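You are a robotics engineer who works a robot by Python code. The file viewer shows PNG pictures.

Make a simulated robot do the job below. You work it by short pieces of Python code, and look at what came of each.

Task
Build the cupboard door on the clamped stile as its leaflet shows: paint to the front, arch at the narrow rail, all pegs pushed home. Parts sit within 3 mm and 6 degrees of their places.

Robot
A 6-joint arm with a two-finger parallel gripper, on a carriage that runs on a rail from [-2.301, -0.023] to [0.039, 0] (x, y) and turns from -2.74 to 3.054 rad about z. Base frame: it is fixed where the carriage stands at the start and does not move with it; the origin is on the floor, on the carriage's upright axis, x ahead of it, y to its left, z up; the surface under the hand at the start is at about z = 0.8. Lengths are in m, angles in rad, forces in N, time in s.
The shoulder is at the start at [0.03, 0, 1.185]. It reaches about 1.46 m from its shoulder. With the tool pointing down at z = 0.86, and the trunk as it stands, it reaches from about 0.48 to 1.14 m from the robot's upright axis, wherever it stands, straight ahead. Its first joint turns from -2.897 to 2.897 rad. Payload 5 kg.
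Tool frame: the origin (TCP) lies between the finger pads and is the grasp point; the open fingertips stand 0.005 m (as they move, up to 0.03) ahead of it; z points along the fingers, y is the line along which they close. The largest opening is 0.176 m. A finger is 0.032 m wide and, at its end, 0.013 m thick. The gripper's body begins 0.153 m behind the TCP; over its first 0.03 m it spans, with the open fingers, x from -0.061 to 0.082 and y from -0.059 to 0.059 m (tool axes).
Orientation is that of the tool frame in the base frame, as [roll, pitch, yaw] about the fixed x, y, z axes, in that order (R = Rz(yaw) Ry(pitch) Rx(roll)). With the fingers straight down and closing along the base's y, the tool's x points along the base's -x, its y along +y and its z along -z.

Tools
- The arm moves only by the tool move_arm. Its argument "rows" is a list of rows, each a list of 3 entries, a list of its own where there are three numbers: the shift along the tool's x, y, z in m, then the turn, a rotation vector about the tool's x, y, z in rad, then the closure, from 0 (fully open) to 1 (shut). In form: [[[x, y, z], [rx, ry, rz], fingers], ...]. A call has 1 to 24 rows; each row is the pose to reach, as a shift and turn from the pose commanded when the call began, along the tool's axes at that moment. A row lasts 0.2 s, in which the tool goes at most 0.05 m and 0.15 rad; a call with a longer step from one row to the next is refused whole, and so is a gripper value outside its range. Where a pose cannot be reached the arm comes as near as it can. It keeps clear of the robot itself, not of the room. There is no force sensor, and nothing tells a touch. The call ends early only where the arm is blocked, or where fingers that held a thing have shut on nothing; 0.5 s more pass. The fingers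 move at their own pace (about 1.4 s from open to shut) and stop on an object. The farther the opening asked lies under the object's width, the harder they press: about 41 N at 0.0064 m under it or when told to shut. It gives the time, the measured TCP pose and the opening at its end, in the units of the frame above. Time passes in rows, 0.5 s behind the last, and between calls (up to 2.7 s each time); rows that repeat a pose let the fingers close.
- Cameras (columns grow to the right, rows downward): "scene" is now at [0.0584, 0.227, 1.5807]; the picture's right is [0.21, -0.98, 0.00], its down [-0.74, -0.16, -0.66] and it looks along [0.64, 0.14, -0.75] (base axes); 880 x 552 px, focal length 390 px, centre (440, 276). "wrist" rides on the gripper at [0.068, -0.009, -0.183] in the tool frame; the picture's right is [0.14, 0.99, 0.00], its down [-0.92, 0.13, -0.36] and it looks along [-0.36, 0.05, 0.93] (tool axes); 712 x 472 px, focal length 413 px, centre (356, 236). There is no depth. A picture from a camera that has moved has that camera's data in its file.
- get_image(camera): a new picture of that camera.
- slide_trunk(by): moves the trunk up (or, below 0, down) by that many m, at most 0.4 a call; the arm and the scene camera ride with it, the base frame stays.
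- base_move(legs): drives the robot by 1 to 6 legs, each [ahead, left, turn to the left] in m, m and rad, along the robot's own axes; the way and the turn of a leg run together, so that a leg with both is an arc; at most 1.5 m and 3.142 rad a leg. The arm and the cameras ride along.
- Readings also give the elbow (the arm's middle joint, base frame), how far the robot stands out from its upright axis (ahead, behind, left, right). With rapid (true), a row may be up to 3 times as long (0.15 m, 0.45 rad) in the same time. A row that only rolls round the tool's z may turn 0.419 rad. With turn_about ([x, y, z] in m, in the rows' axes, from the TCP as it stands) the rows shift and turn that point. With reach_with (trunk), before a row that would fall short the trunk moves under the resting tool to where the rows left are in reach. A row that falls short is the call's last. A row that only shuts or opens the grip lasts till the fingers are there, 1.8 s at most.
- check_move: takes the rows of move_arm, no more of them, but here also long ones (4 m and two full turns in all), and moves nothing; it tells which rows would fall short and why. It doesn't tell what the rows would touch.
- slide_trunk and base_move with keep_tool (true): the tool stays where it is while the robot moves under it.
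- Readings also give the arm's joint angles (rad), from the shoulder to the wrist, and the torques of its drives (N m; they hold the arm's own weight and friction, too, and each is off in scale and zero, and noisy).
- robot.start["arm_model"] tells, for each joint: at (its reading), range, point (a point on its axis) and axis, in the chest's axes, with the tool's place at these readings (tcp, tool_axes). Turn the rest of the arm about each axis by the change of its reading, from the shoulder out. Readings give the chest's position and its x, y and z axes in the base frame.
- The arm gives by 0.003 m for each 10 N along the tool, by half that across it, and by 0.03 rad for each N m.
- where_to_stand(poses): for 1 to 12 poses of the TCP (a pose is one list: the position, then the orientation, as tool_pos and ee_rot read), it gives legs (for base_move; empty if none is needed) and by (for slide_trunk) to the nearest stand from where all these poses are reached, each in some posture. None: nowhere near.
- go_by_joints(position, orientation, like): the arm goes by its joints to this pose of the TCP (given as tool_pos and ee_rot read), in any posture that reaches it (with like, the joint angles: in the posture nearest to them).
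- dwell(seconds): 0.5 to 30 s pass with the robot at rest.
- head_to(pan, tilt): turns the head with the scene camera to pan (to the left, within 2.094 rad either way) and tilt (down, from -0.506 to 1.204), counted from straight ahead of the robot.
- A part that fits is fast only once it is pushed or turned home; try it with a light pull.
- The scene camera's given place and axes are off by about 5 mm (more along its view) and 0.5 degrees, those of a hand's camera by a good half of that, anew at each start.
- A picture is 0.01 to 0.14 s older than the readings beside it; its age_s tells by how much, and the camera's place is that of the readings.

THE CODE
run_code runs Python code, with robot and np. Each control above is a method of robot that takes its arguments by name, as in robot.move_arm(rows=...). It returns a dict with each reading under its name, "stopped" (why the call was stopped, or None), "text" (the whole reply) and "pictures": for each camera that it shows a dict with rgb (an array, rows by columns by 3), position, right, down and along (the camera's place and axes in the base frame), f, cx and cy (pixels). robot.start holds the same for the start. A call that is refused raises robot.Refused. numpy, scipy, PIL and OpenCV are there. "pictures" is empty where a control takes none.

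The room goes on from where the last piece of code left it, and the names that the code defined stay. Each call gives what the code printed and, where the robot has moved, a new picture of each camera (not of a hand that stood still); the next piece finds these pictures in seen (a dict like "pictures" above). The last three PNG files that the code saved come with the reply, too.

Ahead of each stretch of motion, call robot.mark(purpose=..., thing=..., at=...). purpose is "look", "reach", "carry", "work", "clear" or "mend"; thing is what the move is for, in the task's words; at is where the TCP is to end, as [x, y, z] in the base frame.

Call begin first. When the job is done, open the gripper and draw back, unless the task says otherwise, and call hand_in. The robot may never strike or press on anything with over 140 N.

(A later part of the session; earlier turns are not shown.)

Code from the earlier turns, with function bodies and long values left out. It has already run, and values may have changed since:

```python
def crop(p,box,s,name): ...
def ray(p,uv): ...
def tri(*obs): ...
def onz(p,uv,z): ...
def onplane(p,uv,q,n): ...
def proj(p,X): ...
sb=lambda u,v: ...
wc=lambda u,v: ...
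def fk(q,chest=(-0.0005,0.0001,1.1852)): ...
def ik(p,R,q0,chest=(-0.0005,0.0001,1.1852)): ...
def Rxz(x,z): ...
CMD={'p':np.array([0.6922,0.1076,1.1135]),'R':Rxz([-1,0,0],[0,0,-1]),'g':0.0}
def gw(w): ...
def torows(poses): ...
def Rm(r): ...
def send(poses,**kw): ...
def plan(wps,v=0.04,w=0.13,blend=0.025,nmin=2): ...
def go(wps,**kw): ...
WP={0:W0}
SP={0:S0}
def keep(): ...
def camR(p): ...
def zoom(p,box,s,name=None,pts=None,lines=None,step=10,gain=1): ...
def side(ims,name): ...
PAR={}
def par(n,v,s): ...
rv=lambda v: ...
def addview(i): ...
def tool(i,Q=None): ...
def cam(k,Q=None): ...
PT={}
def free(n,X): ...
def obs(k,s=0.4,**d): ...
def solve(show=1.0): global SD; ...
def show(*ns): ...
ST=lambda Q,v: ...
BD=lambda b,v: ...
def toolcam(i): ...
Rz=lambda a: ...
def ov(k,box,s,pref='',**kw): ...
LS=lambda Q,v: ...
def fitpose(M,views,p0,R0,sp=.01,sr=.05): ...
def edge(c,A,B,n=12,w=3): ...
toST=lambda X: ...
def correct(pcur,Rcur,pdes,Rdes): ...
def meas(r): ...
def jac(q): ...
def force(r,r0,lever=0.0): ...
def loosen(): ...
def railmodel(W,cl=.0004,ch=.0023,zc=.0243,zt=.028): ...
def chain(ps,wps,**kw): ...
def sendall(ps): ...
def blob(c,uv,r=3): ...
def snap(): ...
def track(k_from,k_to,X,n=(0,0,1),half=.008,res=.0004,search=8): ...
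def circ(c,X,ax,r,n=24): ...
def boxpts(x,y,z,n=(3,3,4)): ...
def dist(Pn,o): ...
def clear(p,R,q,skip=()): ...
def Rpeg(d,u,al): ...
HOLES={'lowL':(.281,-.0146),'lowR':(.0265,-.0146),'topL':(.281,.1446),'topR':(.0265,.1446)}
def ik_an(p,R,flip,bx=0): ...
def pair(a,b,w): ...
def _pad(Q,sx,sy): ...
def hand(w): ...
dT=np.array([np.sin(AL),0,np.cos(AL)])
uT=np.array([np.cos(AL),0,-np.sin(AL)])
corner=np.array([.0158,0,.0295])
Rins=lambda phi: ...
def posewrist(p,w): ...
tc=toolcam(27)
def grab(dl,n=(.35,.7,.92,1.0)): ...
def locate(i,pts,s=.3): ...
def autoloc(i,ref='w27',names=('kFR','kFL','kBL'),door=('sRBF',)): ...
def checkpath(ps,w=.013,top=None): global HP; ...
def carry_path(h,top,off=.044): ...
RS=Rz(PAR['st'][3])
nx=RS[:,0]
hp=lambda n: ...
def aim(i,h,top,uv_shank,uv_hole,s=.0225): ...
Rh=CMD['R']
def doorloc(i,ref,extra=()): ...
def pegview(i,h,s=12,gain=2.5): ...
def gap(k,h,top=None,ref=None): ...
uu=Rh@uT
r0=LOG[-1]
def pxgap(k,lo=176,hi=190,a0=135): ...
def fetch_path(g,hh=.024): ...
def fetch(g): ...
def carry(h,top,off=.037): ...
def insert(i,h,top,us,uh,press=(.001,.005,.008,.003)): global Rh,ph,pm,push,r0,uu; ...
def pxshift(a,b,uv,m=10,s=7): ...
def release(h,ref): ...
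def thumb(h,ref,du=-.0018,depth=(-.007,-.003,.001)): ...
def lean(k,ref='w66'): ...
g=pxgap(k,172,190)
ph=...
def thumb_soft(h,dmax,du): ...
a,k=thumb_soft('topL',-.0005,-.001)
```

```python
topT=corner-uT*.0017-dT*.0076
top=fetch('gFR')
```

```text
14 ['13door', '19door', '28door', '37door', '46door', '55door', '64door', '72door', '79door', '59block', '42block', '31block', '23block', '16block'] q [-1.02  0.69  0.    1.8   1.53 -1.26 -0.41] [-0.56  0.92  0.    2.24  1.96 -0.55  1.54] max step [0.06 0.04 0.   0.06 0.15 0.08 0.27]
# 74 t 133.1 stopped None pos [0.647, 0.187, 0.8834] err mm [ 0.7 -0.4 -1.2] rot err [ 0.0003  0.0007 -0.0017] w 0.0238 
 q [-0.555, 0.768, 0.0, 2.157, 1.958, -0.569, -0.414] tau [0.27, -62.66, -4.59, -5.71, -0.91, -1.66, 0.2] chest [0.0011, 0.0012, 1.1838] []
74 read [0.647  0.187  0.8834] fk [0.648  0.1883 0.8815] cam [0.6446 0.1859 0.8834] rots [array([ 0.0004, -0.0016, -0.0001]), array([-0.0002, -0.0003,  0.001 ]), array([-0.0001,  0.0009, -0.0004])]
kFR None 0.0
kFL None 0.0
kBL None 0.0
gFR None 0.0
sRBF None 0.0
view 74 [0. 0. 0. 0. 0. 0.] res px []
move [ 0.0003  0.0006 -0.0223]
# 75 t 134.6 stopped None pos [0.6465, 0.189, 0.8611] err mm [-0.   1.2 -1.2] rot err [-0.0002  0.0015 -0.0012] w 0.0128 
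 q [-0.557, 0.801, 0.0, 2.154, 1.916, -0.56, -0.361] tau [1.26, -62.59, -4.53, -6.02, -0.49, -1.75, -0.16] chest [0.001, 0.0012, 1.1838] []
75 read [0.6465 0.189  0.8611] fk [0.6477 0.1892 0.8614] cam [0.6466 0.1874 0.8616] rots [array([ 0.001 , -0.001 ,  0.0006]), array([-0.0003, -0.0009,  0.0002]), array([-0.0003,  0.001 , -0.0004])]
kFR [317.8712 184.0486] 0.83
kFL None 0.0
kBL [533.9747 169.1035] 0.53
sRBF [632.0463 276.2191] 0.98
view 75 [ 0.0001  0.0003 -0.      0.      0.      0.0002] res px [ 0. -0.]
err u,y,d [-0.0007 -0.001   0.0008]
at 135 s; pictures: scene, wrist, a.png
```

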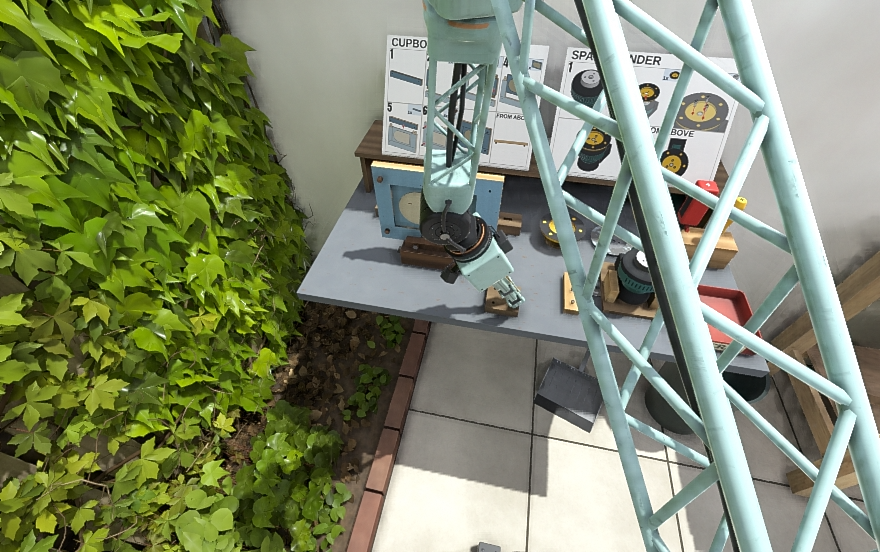

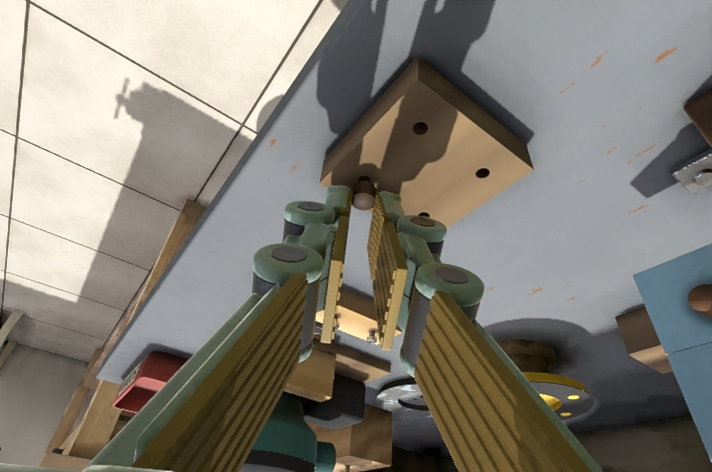

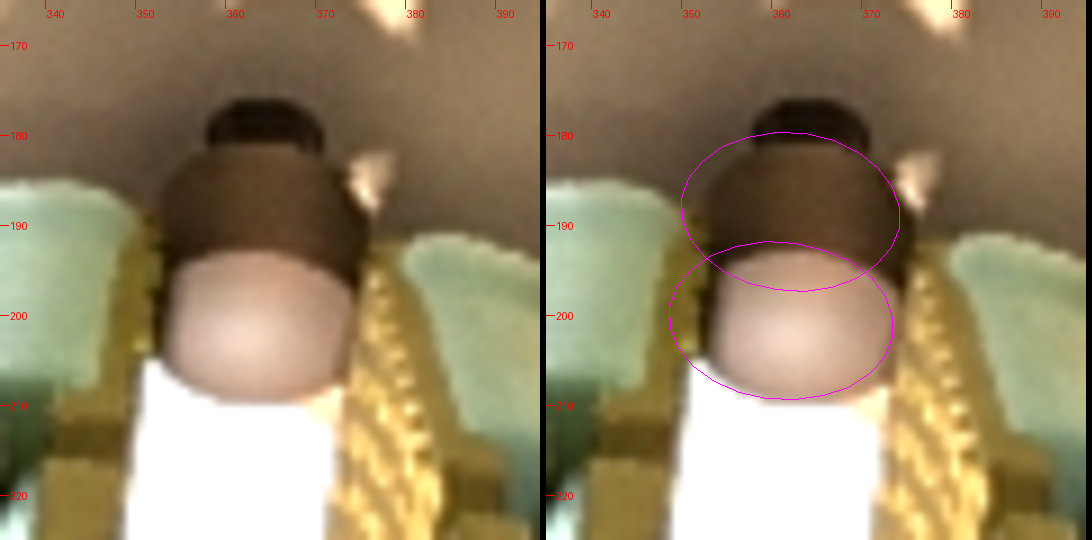

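```python
top=top+[-.0003,0,-.0002]
i=carry('topR',top)
```

```text
18 ['0block', '9block', '22block', '33block', '45block', '59block', '74block', '86door', '78door', '71door', '65door', '57door', '50door', '43door', '36door', '30door', '24door', '17door'] q [-0.81  0.64  0.    2.16  1.19 -1.3  -0.43] [-0.56  0.83  0.    2.38  1.97 -0.54  1.99] max step [0.03 0.04 0.   0.05 0.16 0.08 0.27]
# 76 t 138.7 stopped None pos [0.7221, 0.2774, 1.0392] err mm [ 1.2  0.1 -1.8] rot err [-0.0039 -0.0027  0.0009] w 0.0128 
 q [-0.806, 0.829, 0.0, 2.257, 1.274, -1.304, 1.976] tau [1.29, -62.38, -4.35, -2.75, -0.55, -3.37, -0.07] chest [0.001, 0.0011, 1.1838] []
76 read [0.7221 0.2774 1.0392] fk [0.7229 0.2785 1.04  ] cam [0.722  0.2781 1.0408] rots [array([-0.0002, -0.002 ,  0.    ]), array([-0.0004, -0.0003,  0.0005]), array([ 0.0003,  0.0011, -0.0003])]
at 139 s; pictures: scene, wrist, a.png
```

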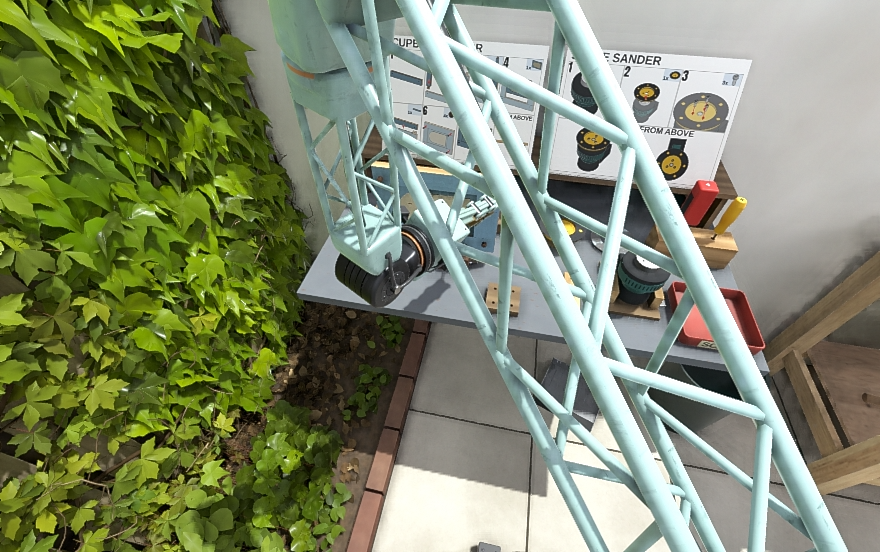

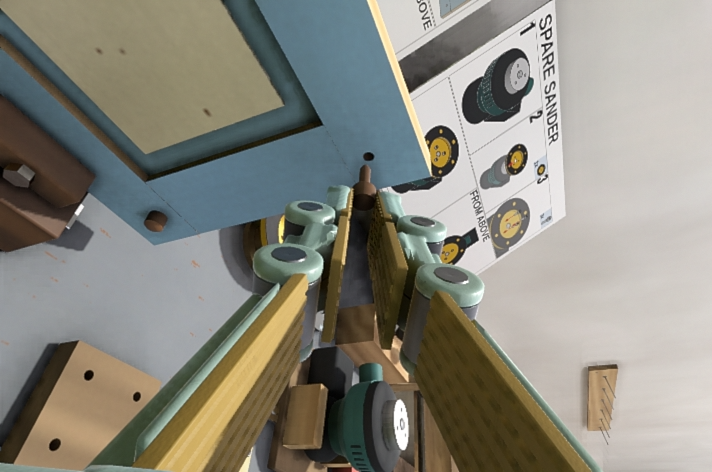

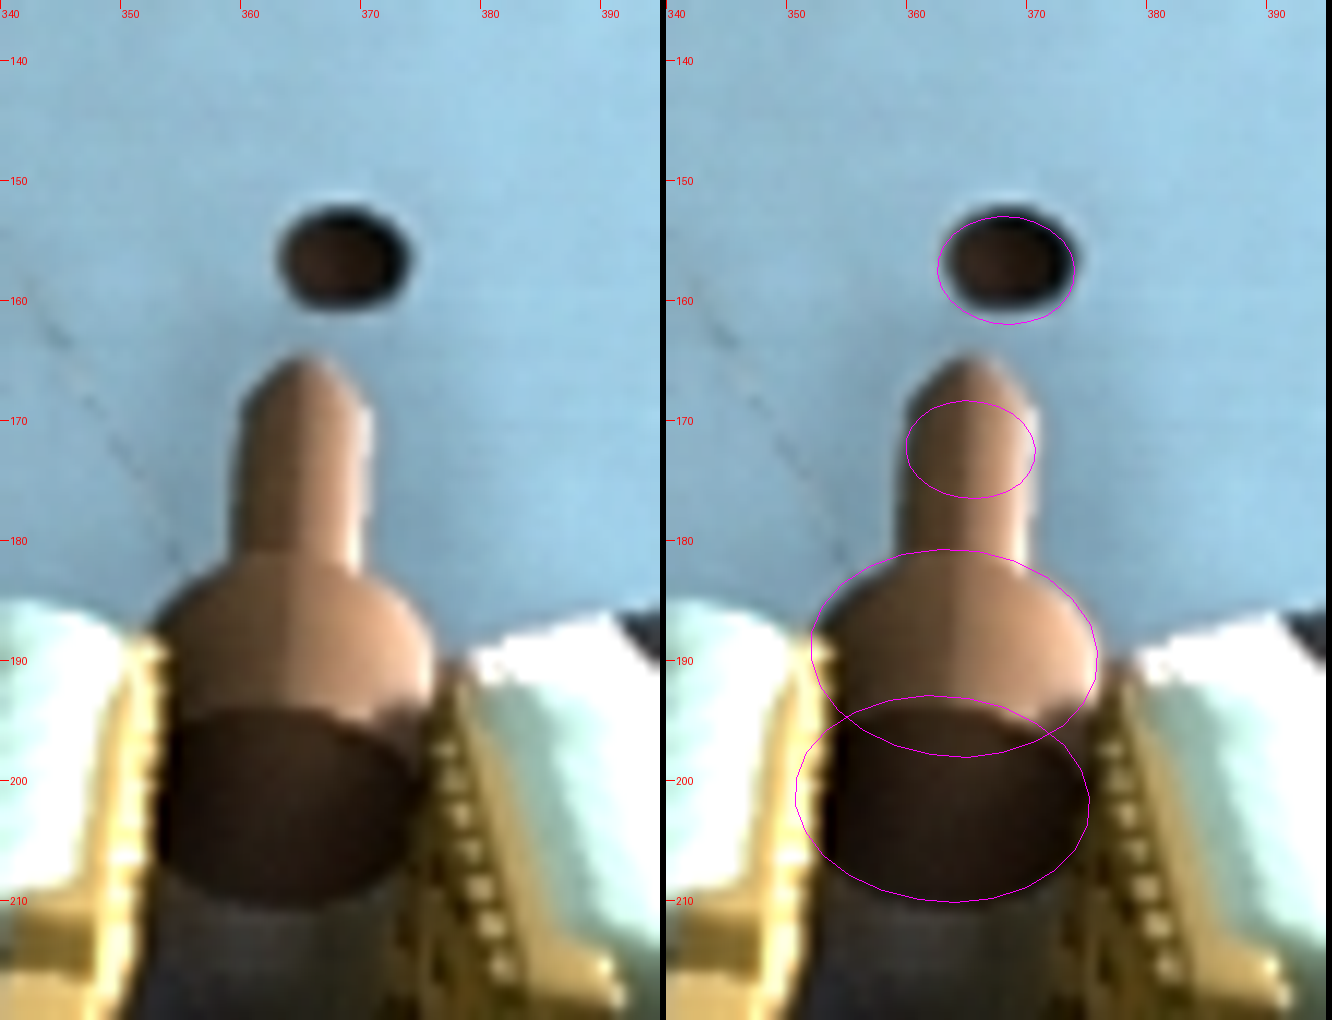

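```python
def leanR(k,ref='w76'):
    X=PT['sRBF'](PAR);uv,s=track(ref,'w%d'%k,X,n=-nx,half=.006,res=.0003,search=12)
    if s>.8: locate(k,[(X,uv)])
    c=cam('w%d'%k);o=[]
    for za,zb,w in ((-.038,-.006,3),(.162,.170,5)):
        e=edge(c,ST(PAR,[-.01,0,za]),ST(PAR,[-.01,0,zb]),7,w);o.append(1000*(np.median([toST(onplane(c,u,ST(PAR,[0,0,0]),RS[:,1]))[0] for u in e])+.01))
    print('x offset mm: clamped stile, top right',np.round(o,2));return (o[1]-o[0])/1000
ln=leanR(76,'w27');c=cam('w76');H=onplane(c,(368.7,156.5),hp('topR'),RS[:,1]);print(RS.T@(H-hp('topR')))
PAR['ht'][3]+=float(np.clip(.7*((H-hp('topR'))@nx),-.001,.001))
j=insert(76,'topR',top,(365.3,172.4),(368.7,156.5),press=(0,.002,.004,.002,.0005))
leanR(j);side(pegview(j,'topR'),'a.png')
```

```text
view 76 [-0.0007 -0.0003 -0.0002 -0.0003  0.0007 -0.0002] res px [-0.   0.2]
x offset mm: clamped stile, top right [ 0.31 -0.3 ]
[-0.0002  0.      0.0001]
shank seen - model (tool) [ 0.0001 -0.0001  0.    ]
hole seen - model [ 0.     -0.      0.0001] to home [ 0.0273 -0.0005  0.0011] axis [ 1.      0.0007 -0.    ] tool-cmd [ 0.0006  0.0004 -0.001 ]
# 77 t 140.1 stopped None pos [0.7398, 0.2781, 1.0425] err mm [0.6 1.1 0.4] rot err [-0.005   0.0013 -0.0018] w 0.0128 
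 q [-0.785, 0.831, 0.0, 2.229, 1.262, -1.293, 1.948] tau [0.2, -63.06, -4.38, -5.48, -0.66, -3.53, -0.29] chest [0.001, 0.0012, 1.1838] []
[-0.0086  0.0011 -0.0001] [1.6 0.9 0.6]
# 78 t 141.8 stopped None pos [0.7488, 0.2768, 1.0414] err mm [ 0.1 -0.2 -0.7] rot err [-0.0051 -0.0008  0.0023] w 0.0128 
 q [-0.771, 0.833, 0.0, 2.217, 1.248, -1.29, 1.941] tau [0.56, -62.48, -4.68, -5.19, -0.36, -3.13, -0.18] chest [0.0009, 0.0012, 1.1838] []
[ 0.0011 -0.0004 -0.0002] [ 1.5  0.3 -0.5]
78 read [0.7488 0.2768 1.0414] fk [0.7505 0.2773 1.0406] cam [0.7488 0.2782 1.042 ] rots [array([-0.0013, -0.002 ,  0.0001]), array([-0.0003, -0.0015, -0.0003]), array([0.0008, 0.0017, 0.0001])]
view 78 [-0.0001 -0.0003  0.0001 -0.0004  0.0001 -0.0001] res px [0.1 0.1]
x offset mm: clamped stile, top right [0.31 0.61]
at 142 s; pictures: scene, wrist, a.png
```

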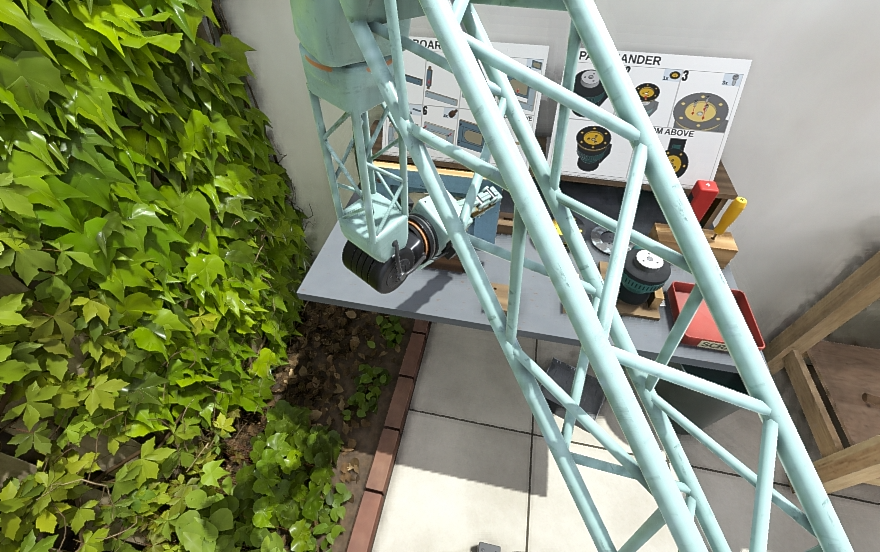

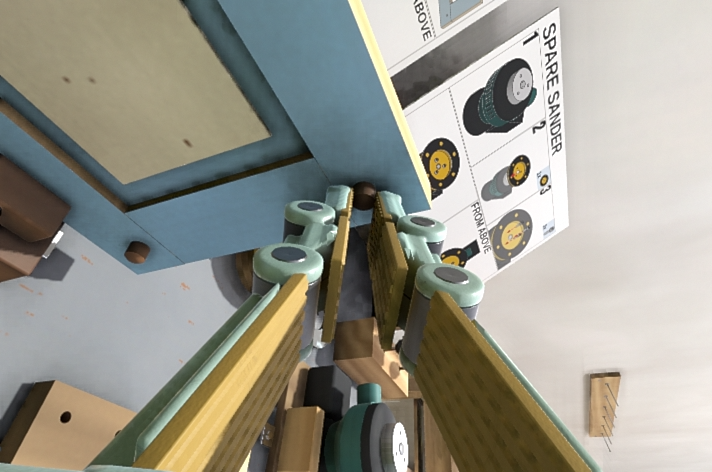

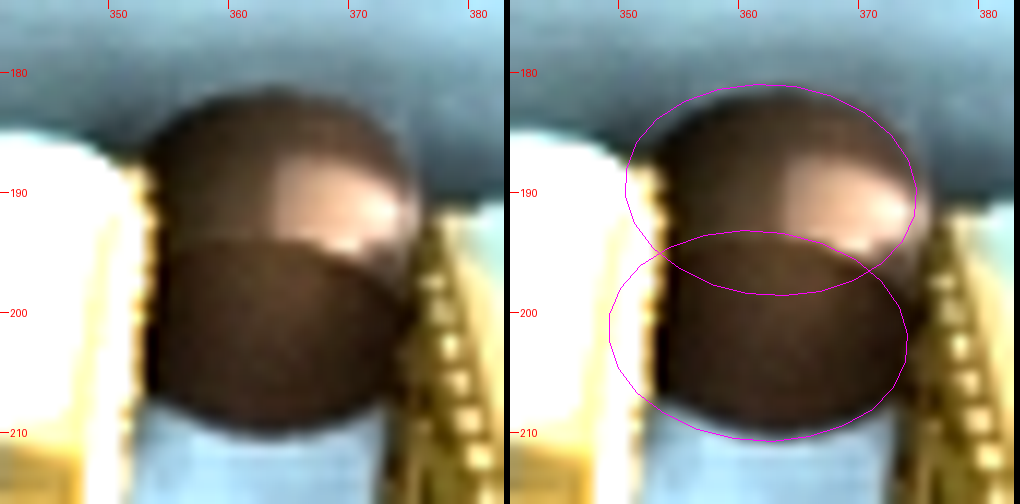

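```python
robot.mark(purpose='clear',thing='peg',at=(ph-nx*.014).tolist())
r=send([(CMD['p'],Rh,gw(.021)),(ph-nx*.005,Rh,gw(.021)),(ph-nx*.014-uu*.0027,Rh,gw(.021))]);k0=snap();addview(k0);loosen()
a,k=thumb_soft('topR',-.004,-.0027)
ims=[]
for x in (k0,a,k):
    leanR(x)
    pts=[(PT[n](PAR),)+track('w76','w%d'%x,PT[n](PAR),n=-nx,half=.006,res=.0003,search=25) for n in ('iTR','oTR')]
    c=cam('w%d'%x);sh=[uv-proj(c,X) for X,uv,s in pts if s>.7];print(x,sh)
    c['cx']+=np.mean(sh,0)[0];c['cy']+=np.mean(sh,0)[1];H=hp('topR');u=proj(c,H-nx*.004).astype(int)
    ims.append(zoom(c,(u[0]-21,u[1]-21,u[0]+21,u[1]+21),11,gain=2,lines=circ(c,H,nx,.0063)+circ(c,H-nx*.009,nx,.0063)))
side(ims,'a.png')
```

```text
# 79 t 143.3 stopped None pos [0.7355, 0.2755, 1.0409] err mm [1.3 0.9 0.1] rot err [0.0015 0.0002 0.0025] w 0.0201 
 q [-0.785, 0.829, 0.0, 2.241, 1.255, -1.295, 1.965] tau [0.1, -62.18, -3.29, -3.94, -0.32, -3.43, -0.12] chest [0.0011, 0.0013, 1.1838] []
79 read [0.7355 0.2755 1.0409] fk [0.7371 0.2762 1.0403] cam [0.7351 0.2744 1.0412] rots [array([ 0.0015, -0.0002,  0.0012]), array([ 0.0009, -0.0008,  0.0013]), array([-0.0012,  0.0005, -0.0012])]
# 80 t 145.1 stopped None pos [0.7442, 0.2755, 1.0403] err mm [-0.   0.8 -0.5] rot err [0.0015 0.0002 0.0005] w 0.0003 
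 q [-0.775, 0.833, 0.0, 2.225, 1.25, -1.292, 1.953] tau [0.73, -62.99, -4.66, -4.12, -0.35, -3.62, -0.02] chest [0.0011, 0.0013, 1.1838] []
[0.3 0.1 0.8]
80 read [0.7442 0.2755 1.0403] fk [0.7463 0.2765 1.0397] cam [0.7435 0.2753 1.0409] rots [array([ 0.0016, -0.0011,  0.0006]), array([ 0.0001, -0.0027,  0.0009]), array([-0.0008,  0.0019, -0.0008])]
# 81 t 146.5 stopped None pos [0.7335, 0.2741, 1.0391] err mm [ 1.3 -0.5 -1.7] rot err [0.0015 0.0002 0.0045] w 0.0003 
 q [-0.787, 0.829, 0.0, 2.246, 1.255, -1.297, 1.97] tau [-0.1, -62.68, -4.59, -4.02, -0.38, -3.27, -0.11] chest [0.0011, 0.0012, 1.1838] []
81 read [0.7335 0.2741 1.0391] fk [0.7348 0.2755 1.04  ] cam [0.7324 0.2756 1.0428] rots [array([ 0.0016, -0.0004,  0.0011]), array([ 0.0009, -0.0014, -0.0001]), array([-0.0012,  0.0009, -0.0005])]
view 79 [-0.0001  0.0005 -0.0004  0.0006  0.0002  0.0001] res px [-0.1 -0. ]
x offset mm: clamped stile, top right [ 0.33 -1.76]
79 [array([ 0.2553, -0.8471])]
view 80 [-0.0003  0.0005 -0.0006  0.0006  0.0004  0.    ] res px [-0.1  0. ]
x offset mm: clamped stile, top right [0.29 2.09]
80 [array([ 1.1144, -2.409 ])]
view 81 [-0.0008  0.0002 -0.0007  0.0003  0.0008 -0.    ] res px [-0.1  0.1]
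x offset mm: clamped stile, top right [ 0.38 -4.07]
81 [array([ 0.8718, -1.3379]), array([ 1.1841, -5.6267])]
at 146 s; pictures: scene, wrist, a.png
```

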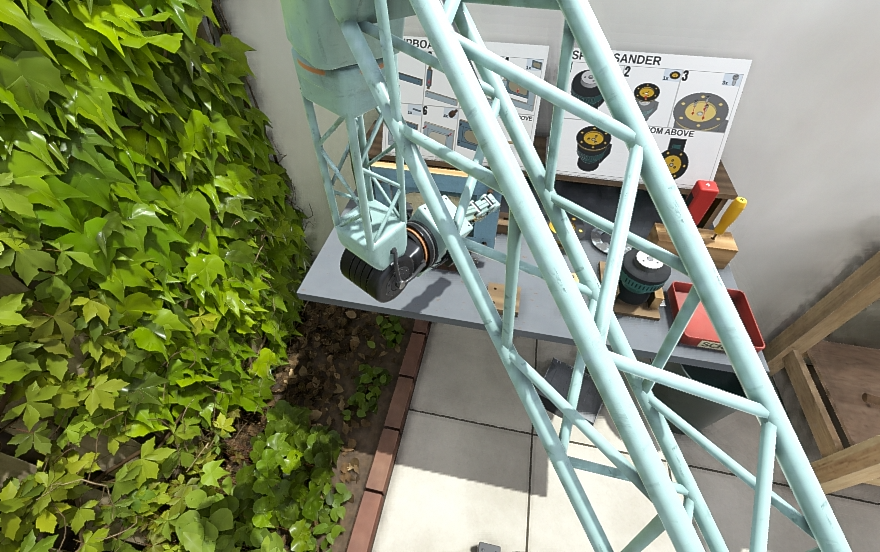

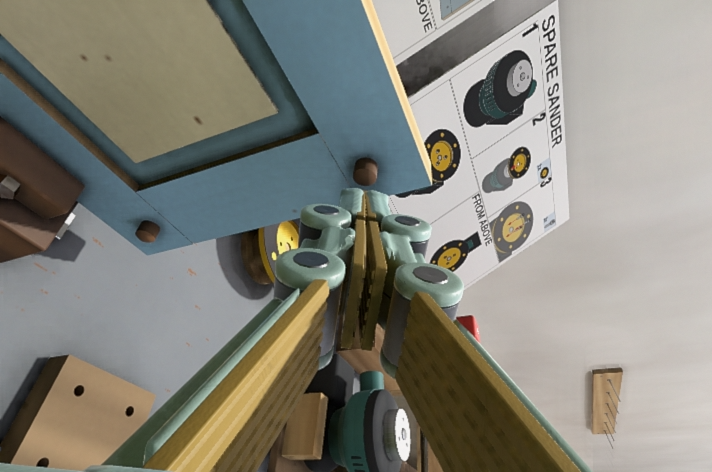

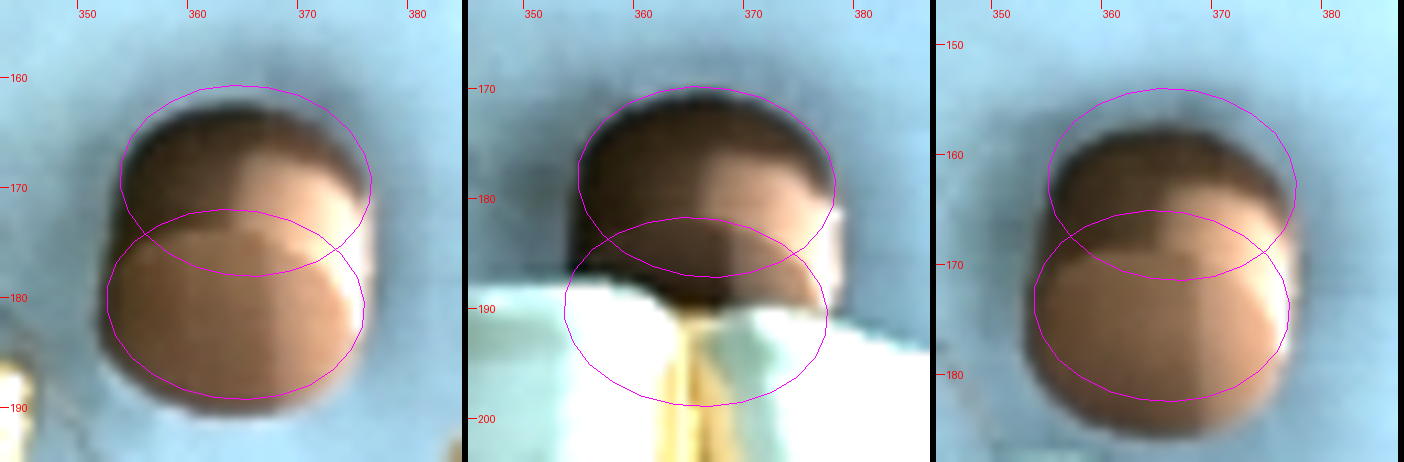

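```python
ims=[];i2=[]
for x in (76,80,81):
    c=cam('w%d'%x);u=proj(c,PT['oTR'](PAR));v=proj(c,PT['iTR'](PAR));print(x,u,v,proj(c,hp('topR')))
    a_=u.astype(int);b_=v.astype(int)
    ims.append(zoom(c,(a_[0]-25,a_[1]-15,a_[0]+10,a_[1]+15),14,pts=[u],step=5));i2.append(zoom(c,(b_[0]-20,b_[1]-15,b_[0]+15,b_[1]+15),14,pts=[v],step=5,gain=1.5))
side(ims,'a.png');side(i2,'b.png');side(pegview(81,'topR',11,2)+pegview(81,'lowR',11,2)[1:],'c.png')
```

```text
76 [430.9446 176.3856] [324.1052 124.5209] [368.5462 156.4801]
80 [432.4493 201.3384] [317.3713 148.7134] [365.553 181.147]
81 [430.2868 186.6384] [318.8735 133.9626] [365.4156 166.4408]
at 146 s; pictures: a.png, b.png, c.png
```

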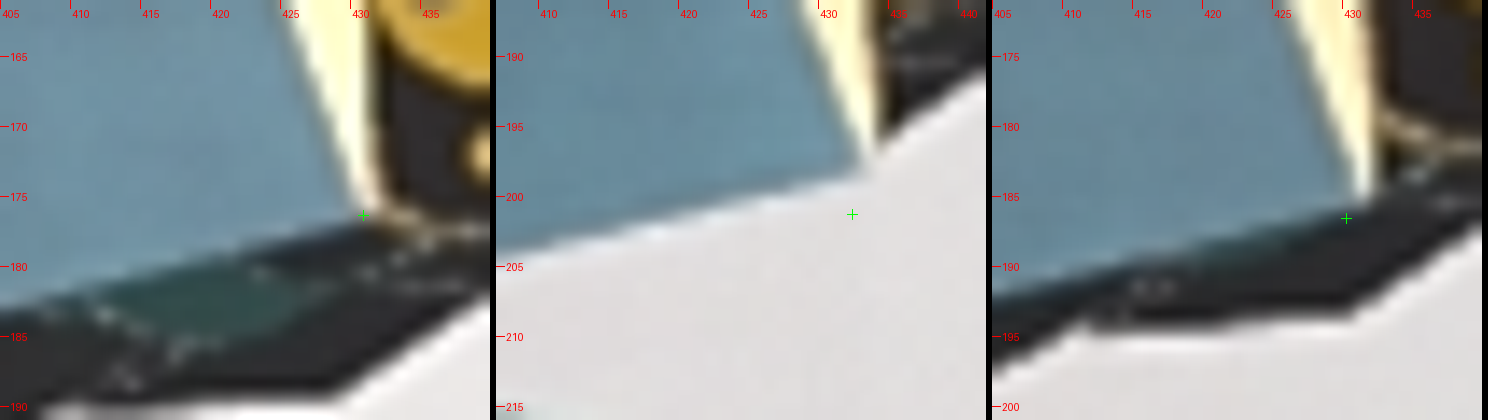

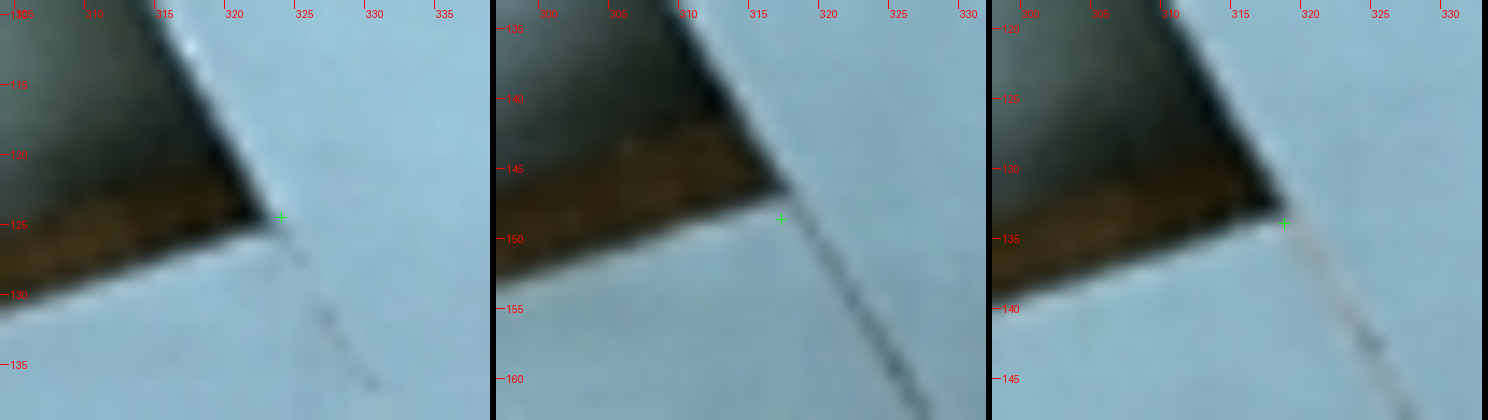

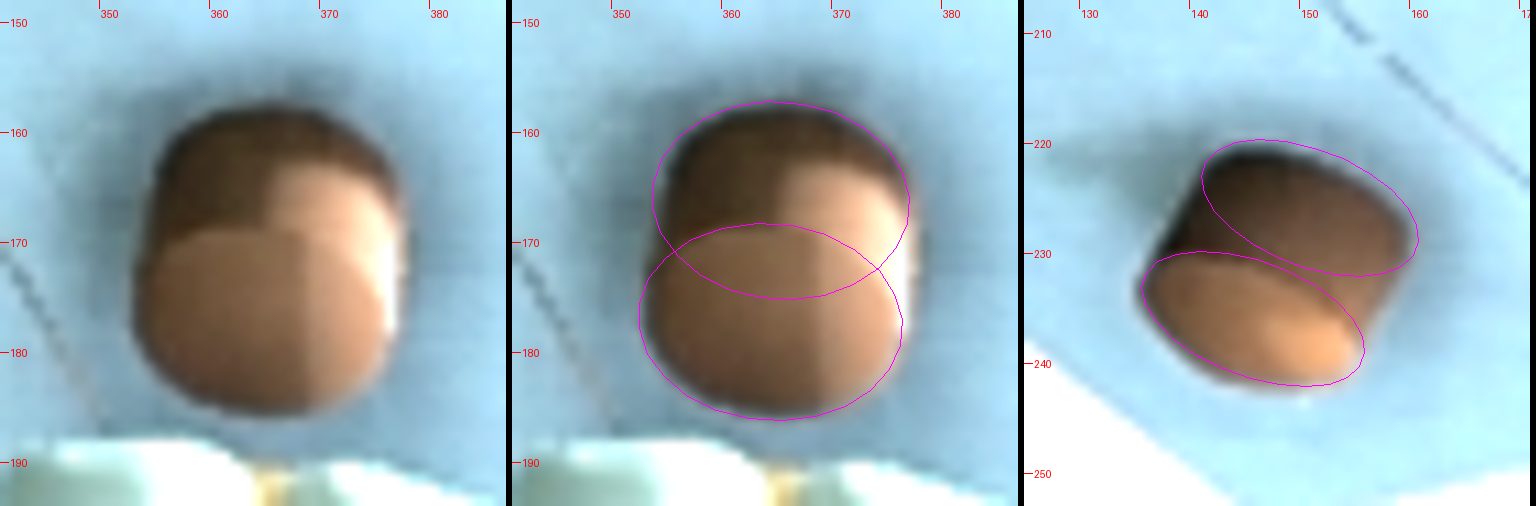

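```python
best=None
for phi,pe in ((60,(.64,.42,1.14)),(70,(.64,.42,1.14)),(70,(.62,.42,1.16))):
    R=Rins(phi);pe=np.array(pe);u=np.array([proj(tc,R.T@(hp(h)-pe)) for h in HOLES]);q=ik_an(pe,R,1);print(phi,pe,u.round().tolist(),q.round(2))
    if best is None and (u[:,1]>25).all() and (u[:,1]<440).all() and (u[:,0]>190).all() and (u[:,0]<540).all() and abs(q[6])<2.85: best=(pe,R)
if best is None: best=(pe,R)
robot.mark(purpose='clear',thing='cupboard door',at=best[0].tolist())
ps=plan([(CMD['p']+[-.04,.015,.012],None,.8),(best[0],best[1],0.0)],v=.035);checkpath(ps[2:],.176)
r=send(ps)
```

```text
60 [0.64 0.42 1.14] [[123.0, 204.0], [335.0, 297.0], [174.0, 90.0], [425.0, 236.0]] [-1.    0.57  0.    2.22  1.46 -1.05  2.16]
70 [0.64 0.42 1.14] [[166.0, 231.0], [376.0, 300.0], [191.0, 119.0], [456.0, 229.0]] [-0.98  0.53  0.    2.26  1.37 -0.97  2.35]
70 [0.62 0.42 1.16] [[170.0, 227.0], [370.0, 293.0], [195.0, 123.0], [442.0, 225.0]] [-1.01  0.49  0.    2.27  1.41 -0.98  2.32]
6 ['61door', '74door', '87door', '101door', '120door', '130door'] q [-1.01  0.49  0.    2.27  1.35 -1.23  2.04] [-0.89  0.73  0.    2.29  1.41 -0.98  2.32] max step [0.03 0.06 0.   0.   0.02 0.06 0.07]
# 82 t 148.5 stopped None pos [0.6265, 0.414, 1.1525] err mm [ 6.5 -6.  -7.5] rot err [-0.048   0.002   0.0005] w 0.1759 
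 q [-0.995, 0.508, 0.0, 2.267, 1.414, -0.991, 2.279] tau [1.62, -51.1, -5.43, -9.69, -1.14, -2.9, -0.27] chest [0.001, 0.0011, 1.1837] []
at 148 s; pictures: scene, wrist
```

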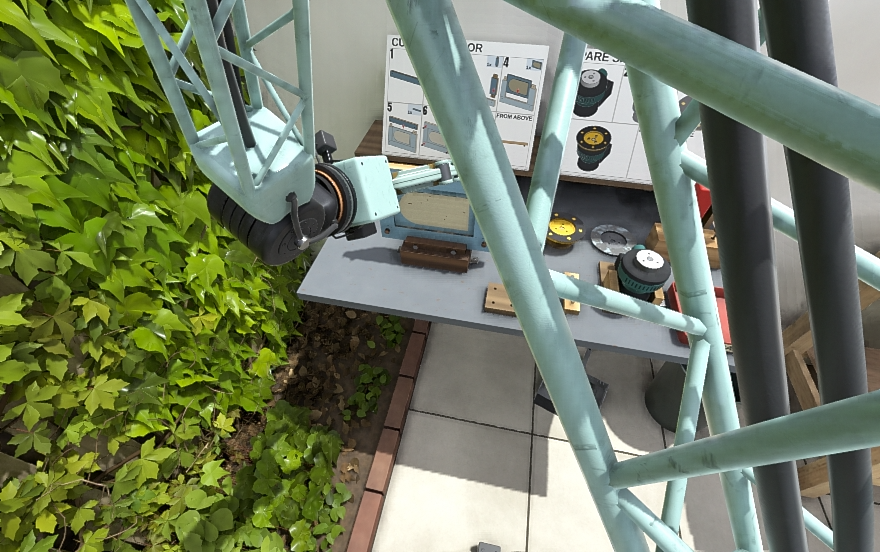

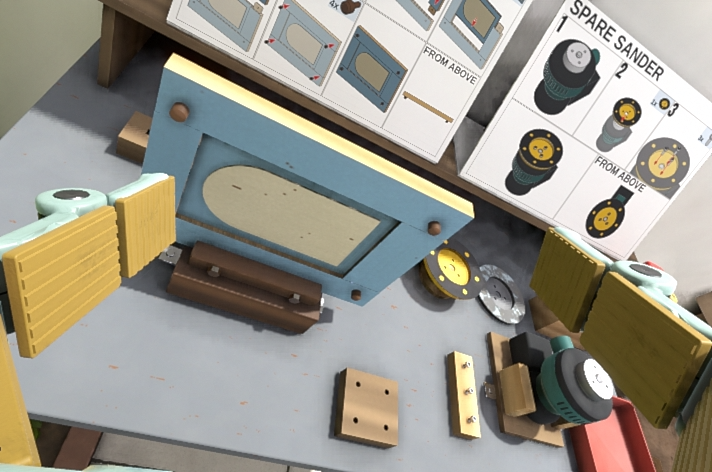

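```python
print(r['text'])
i=keep();addview(i);loosen()
X=PT['sRBF'](PAR);uv,s=track('w81','w82',X,n=-nx,half=.008,res=.0004,search=12);pts=[(X,uv)] if s>.7 else []
for n in ('kFL','kFR','kBL'):
    X=PT[n](PAR);uv,s=track('w12','w82',X,half=.007,res=.0004,search=12);print(n,s)
    if s>.8: pts.append((X,uv))
locate(82,pts);c=cam('w82')
O=[ST(PAR,[-.01,y,z]) for y,z in ((0,-.044),(0,.174),(.3,.174),(.3,-.044))];I=[ST(PAR,[-.01,y,z]) for y,z in ((.055,0),(.055,.13),(.26,.13),(.26,0))]
zoom(c,(130,40,490,320),4,'a.png',lines=[(proj(c,A[k]),proj(c,A[(k+1)%4])) for A in (O,I) for k in range(4)],step=50,gain=1.3)
side([pegview(82,h,16,2)[1] for h in ('topL','topR','lowR')],'b.png')
side([zoom(SP[k],(376,220,400,244),16,gain=1.6,step=5) for k in (51,65,75,82)],'c.png')
```

```text
time: 148.5
tool_pos: [0.6265, 0.414, 1.1525]
ee_rot: [2.446, -0.923, 0.598]
grip_width: 0.1759
joint angles: [-0.995, 0.508, 0.0, 2.267, 1.414, -0.991, 2.279]
joint torques: [1.62, -51.1, -5.43, -9.69, -1.14, -2.9, -0.27]
elbow: [0.2212, 0.2983, 1.729]
out of reach, approached as far as the arm can: row 8 (row 8: the arm would meet the robot's body; short by 0.012 m and 0.052 rad)
joints allow a turn about the tool's z of: [0.698, -5.236]
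trunk travel left (down, up): [-0.152, 0.198]
robot x, y, heading: [0.0025, -0.0013, 0.001]
stands out: [0.639, 2.532, 0.543, 0.247]
chest position: [0.001, 0.0011, 1.1837]
chest axes: [[1.0, -0.0001, 0.0001], [0.0001, 1.0, 0.0001], [-0.0001, -0.0001, 1.0]]
head pan, tilt: [0.213, 0.855]
82 read [0.6265 0.414  1.1525] fk [0.6278 0.415  1.1518] cam [0.6245 0.4141 1.1535] rots [array([ 0.0004, -0.0018, -0.0018]), array([ 0.0011, -0.0005,  0.0002]), array([-0.0007,  0.0012,  0.0008])]
kFL 0
kFR 0.7493365
kBL 0
view 82 [-0.0001 -0.0003  0.0001 -0.0006  0.0001 -0.0004] res px [0.1 0.1]
at 148 s; pictures: a.png, b.png, c.png
```

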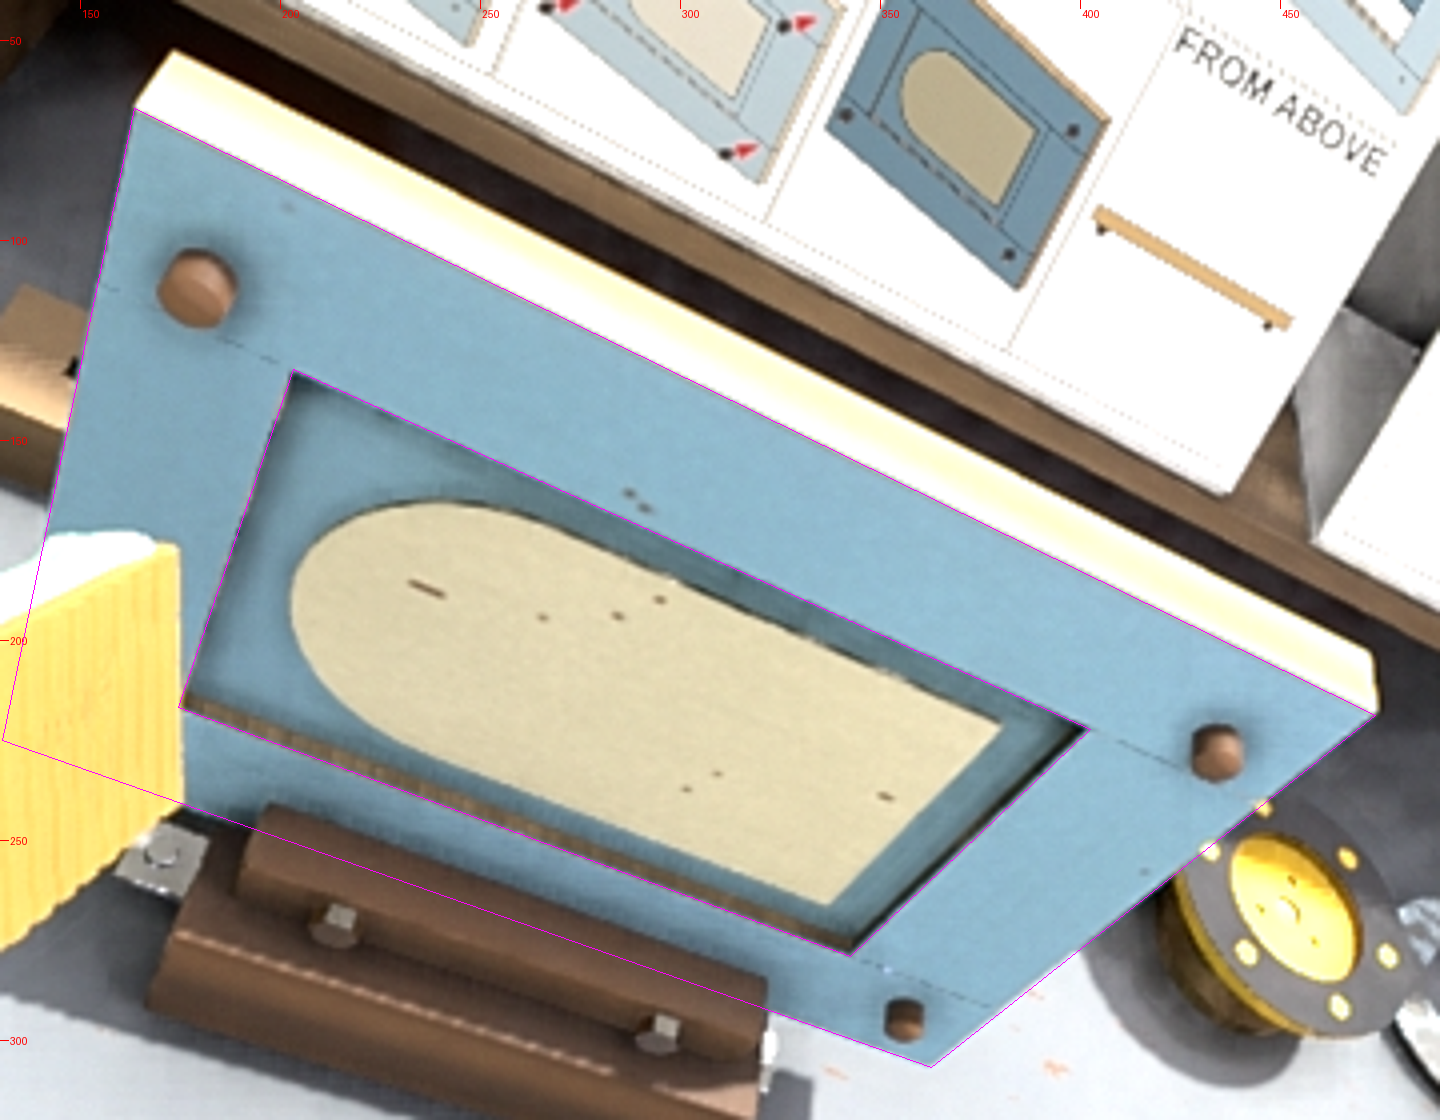

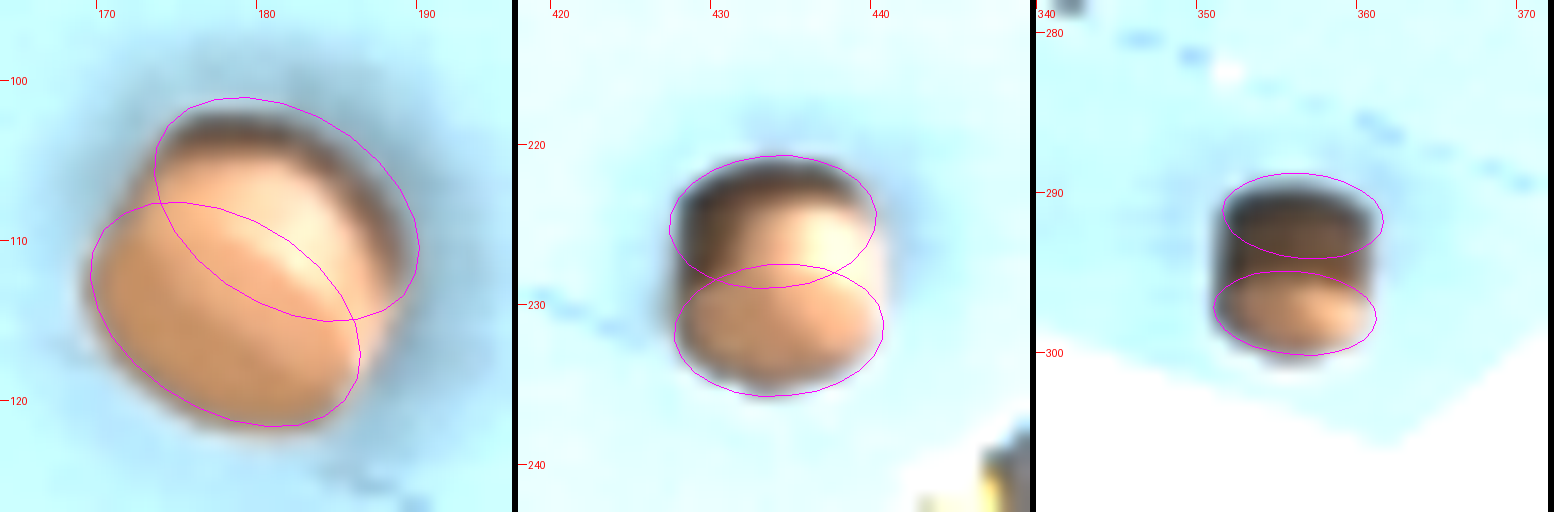

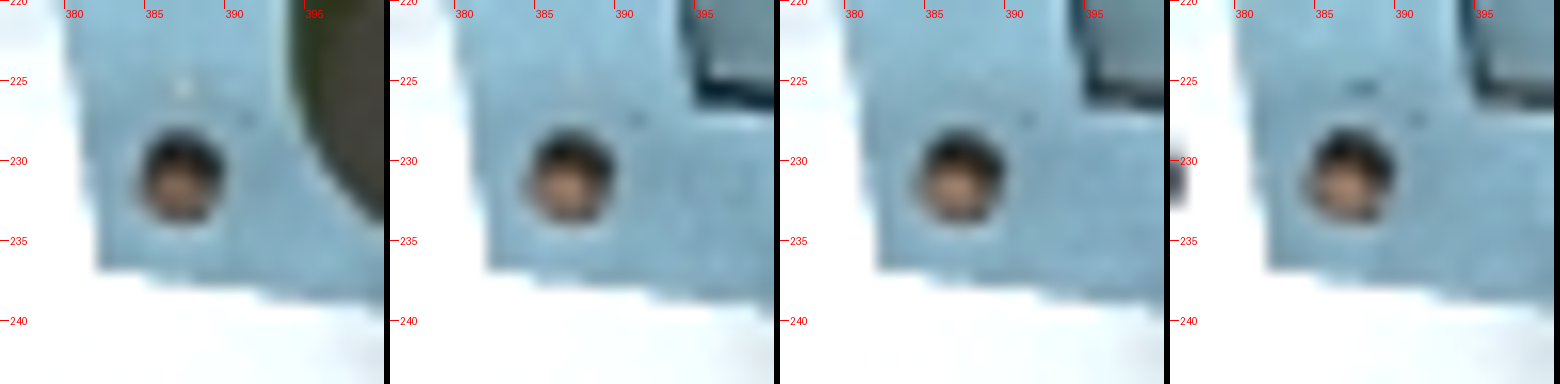

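Request:
hand_in()

```text
Handed in.
```

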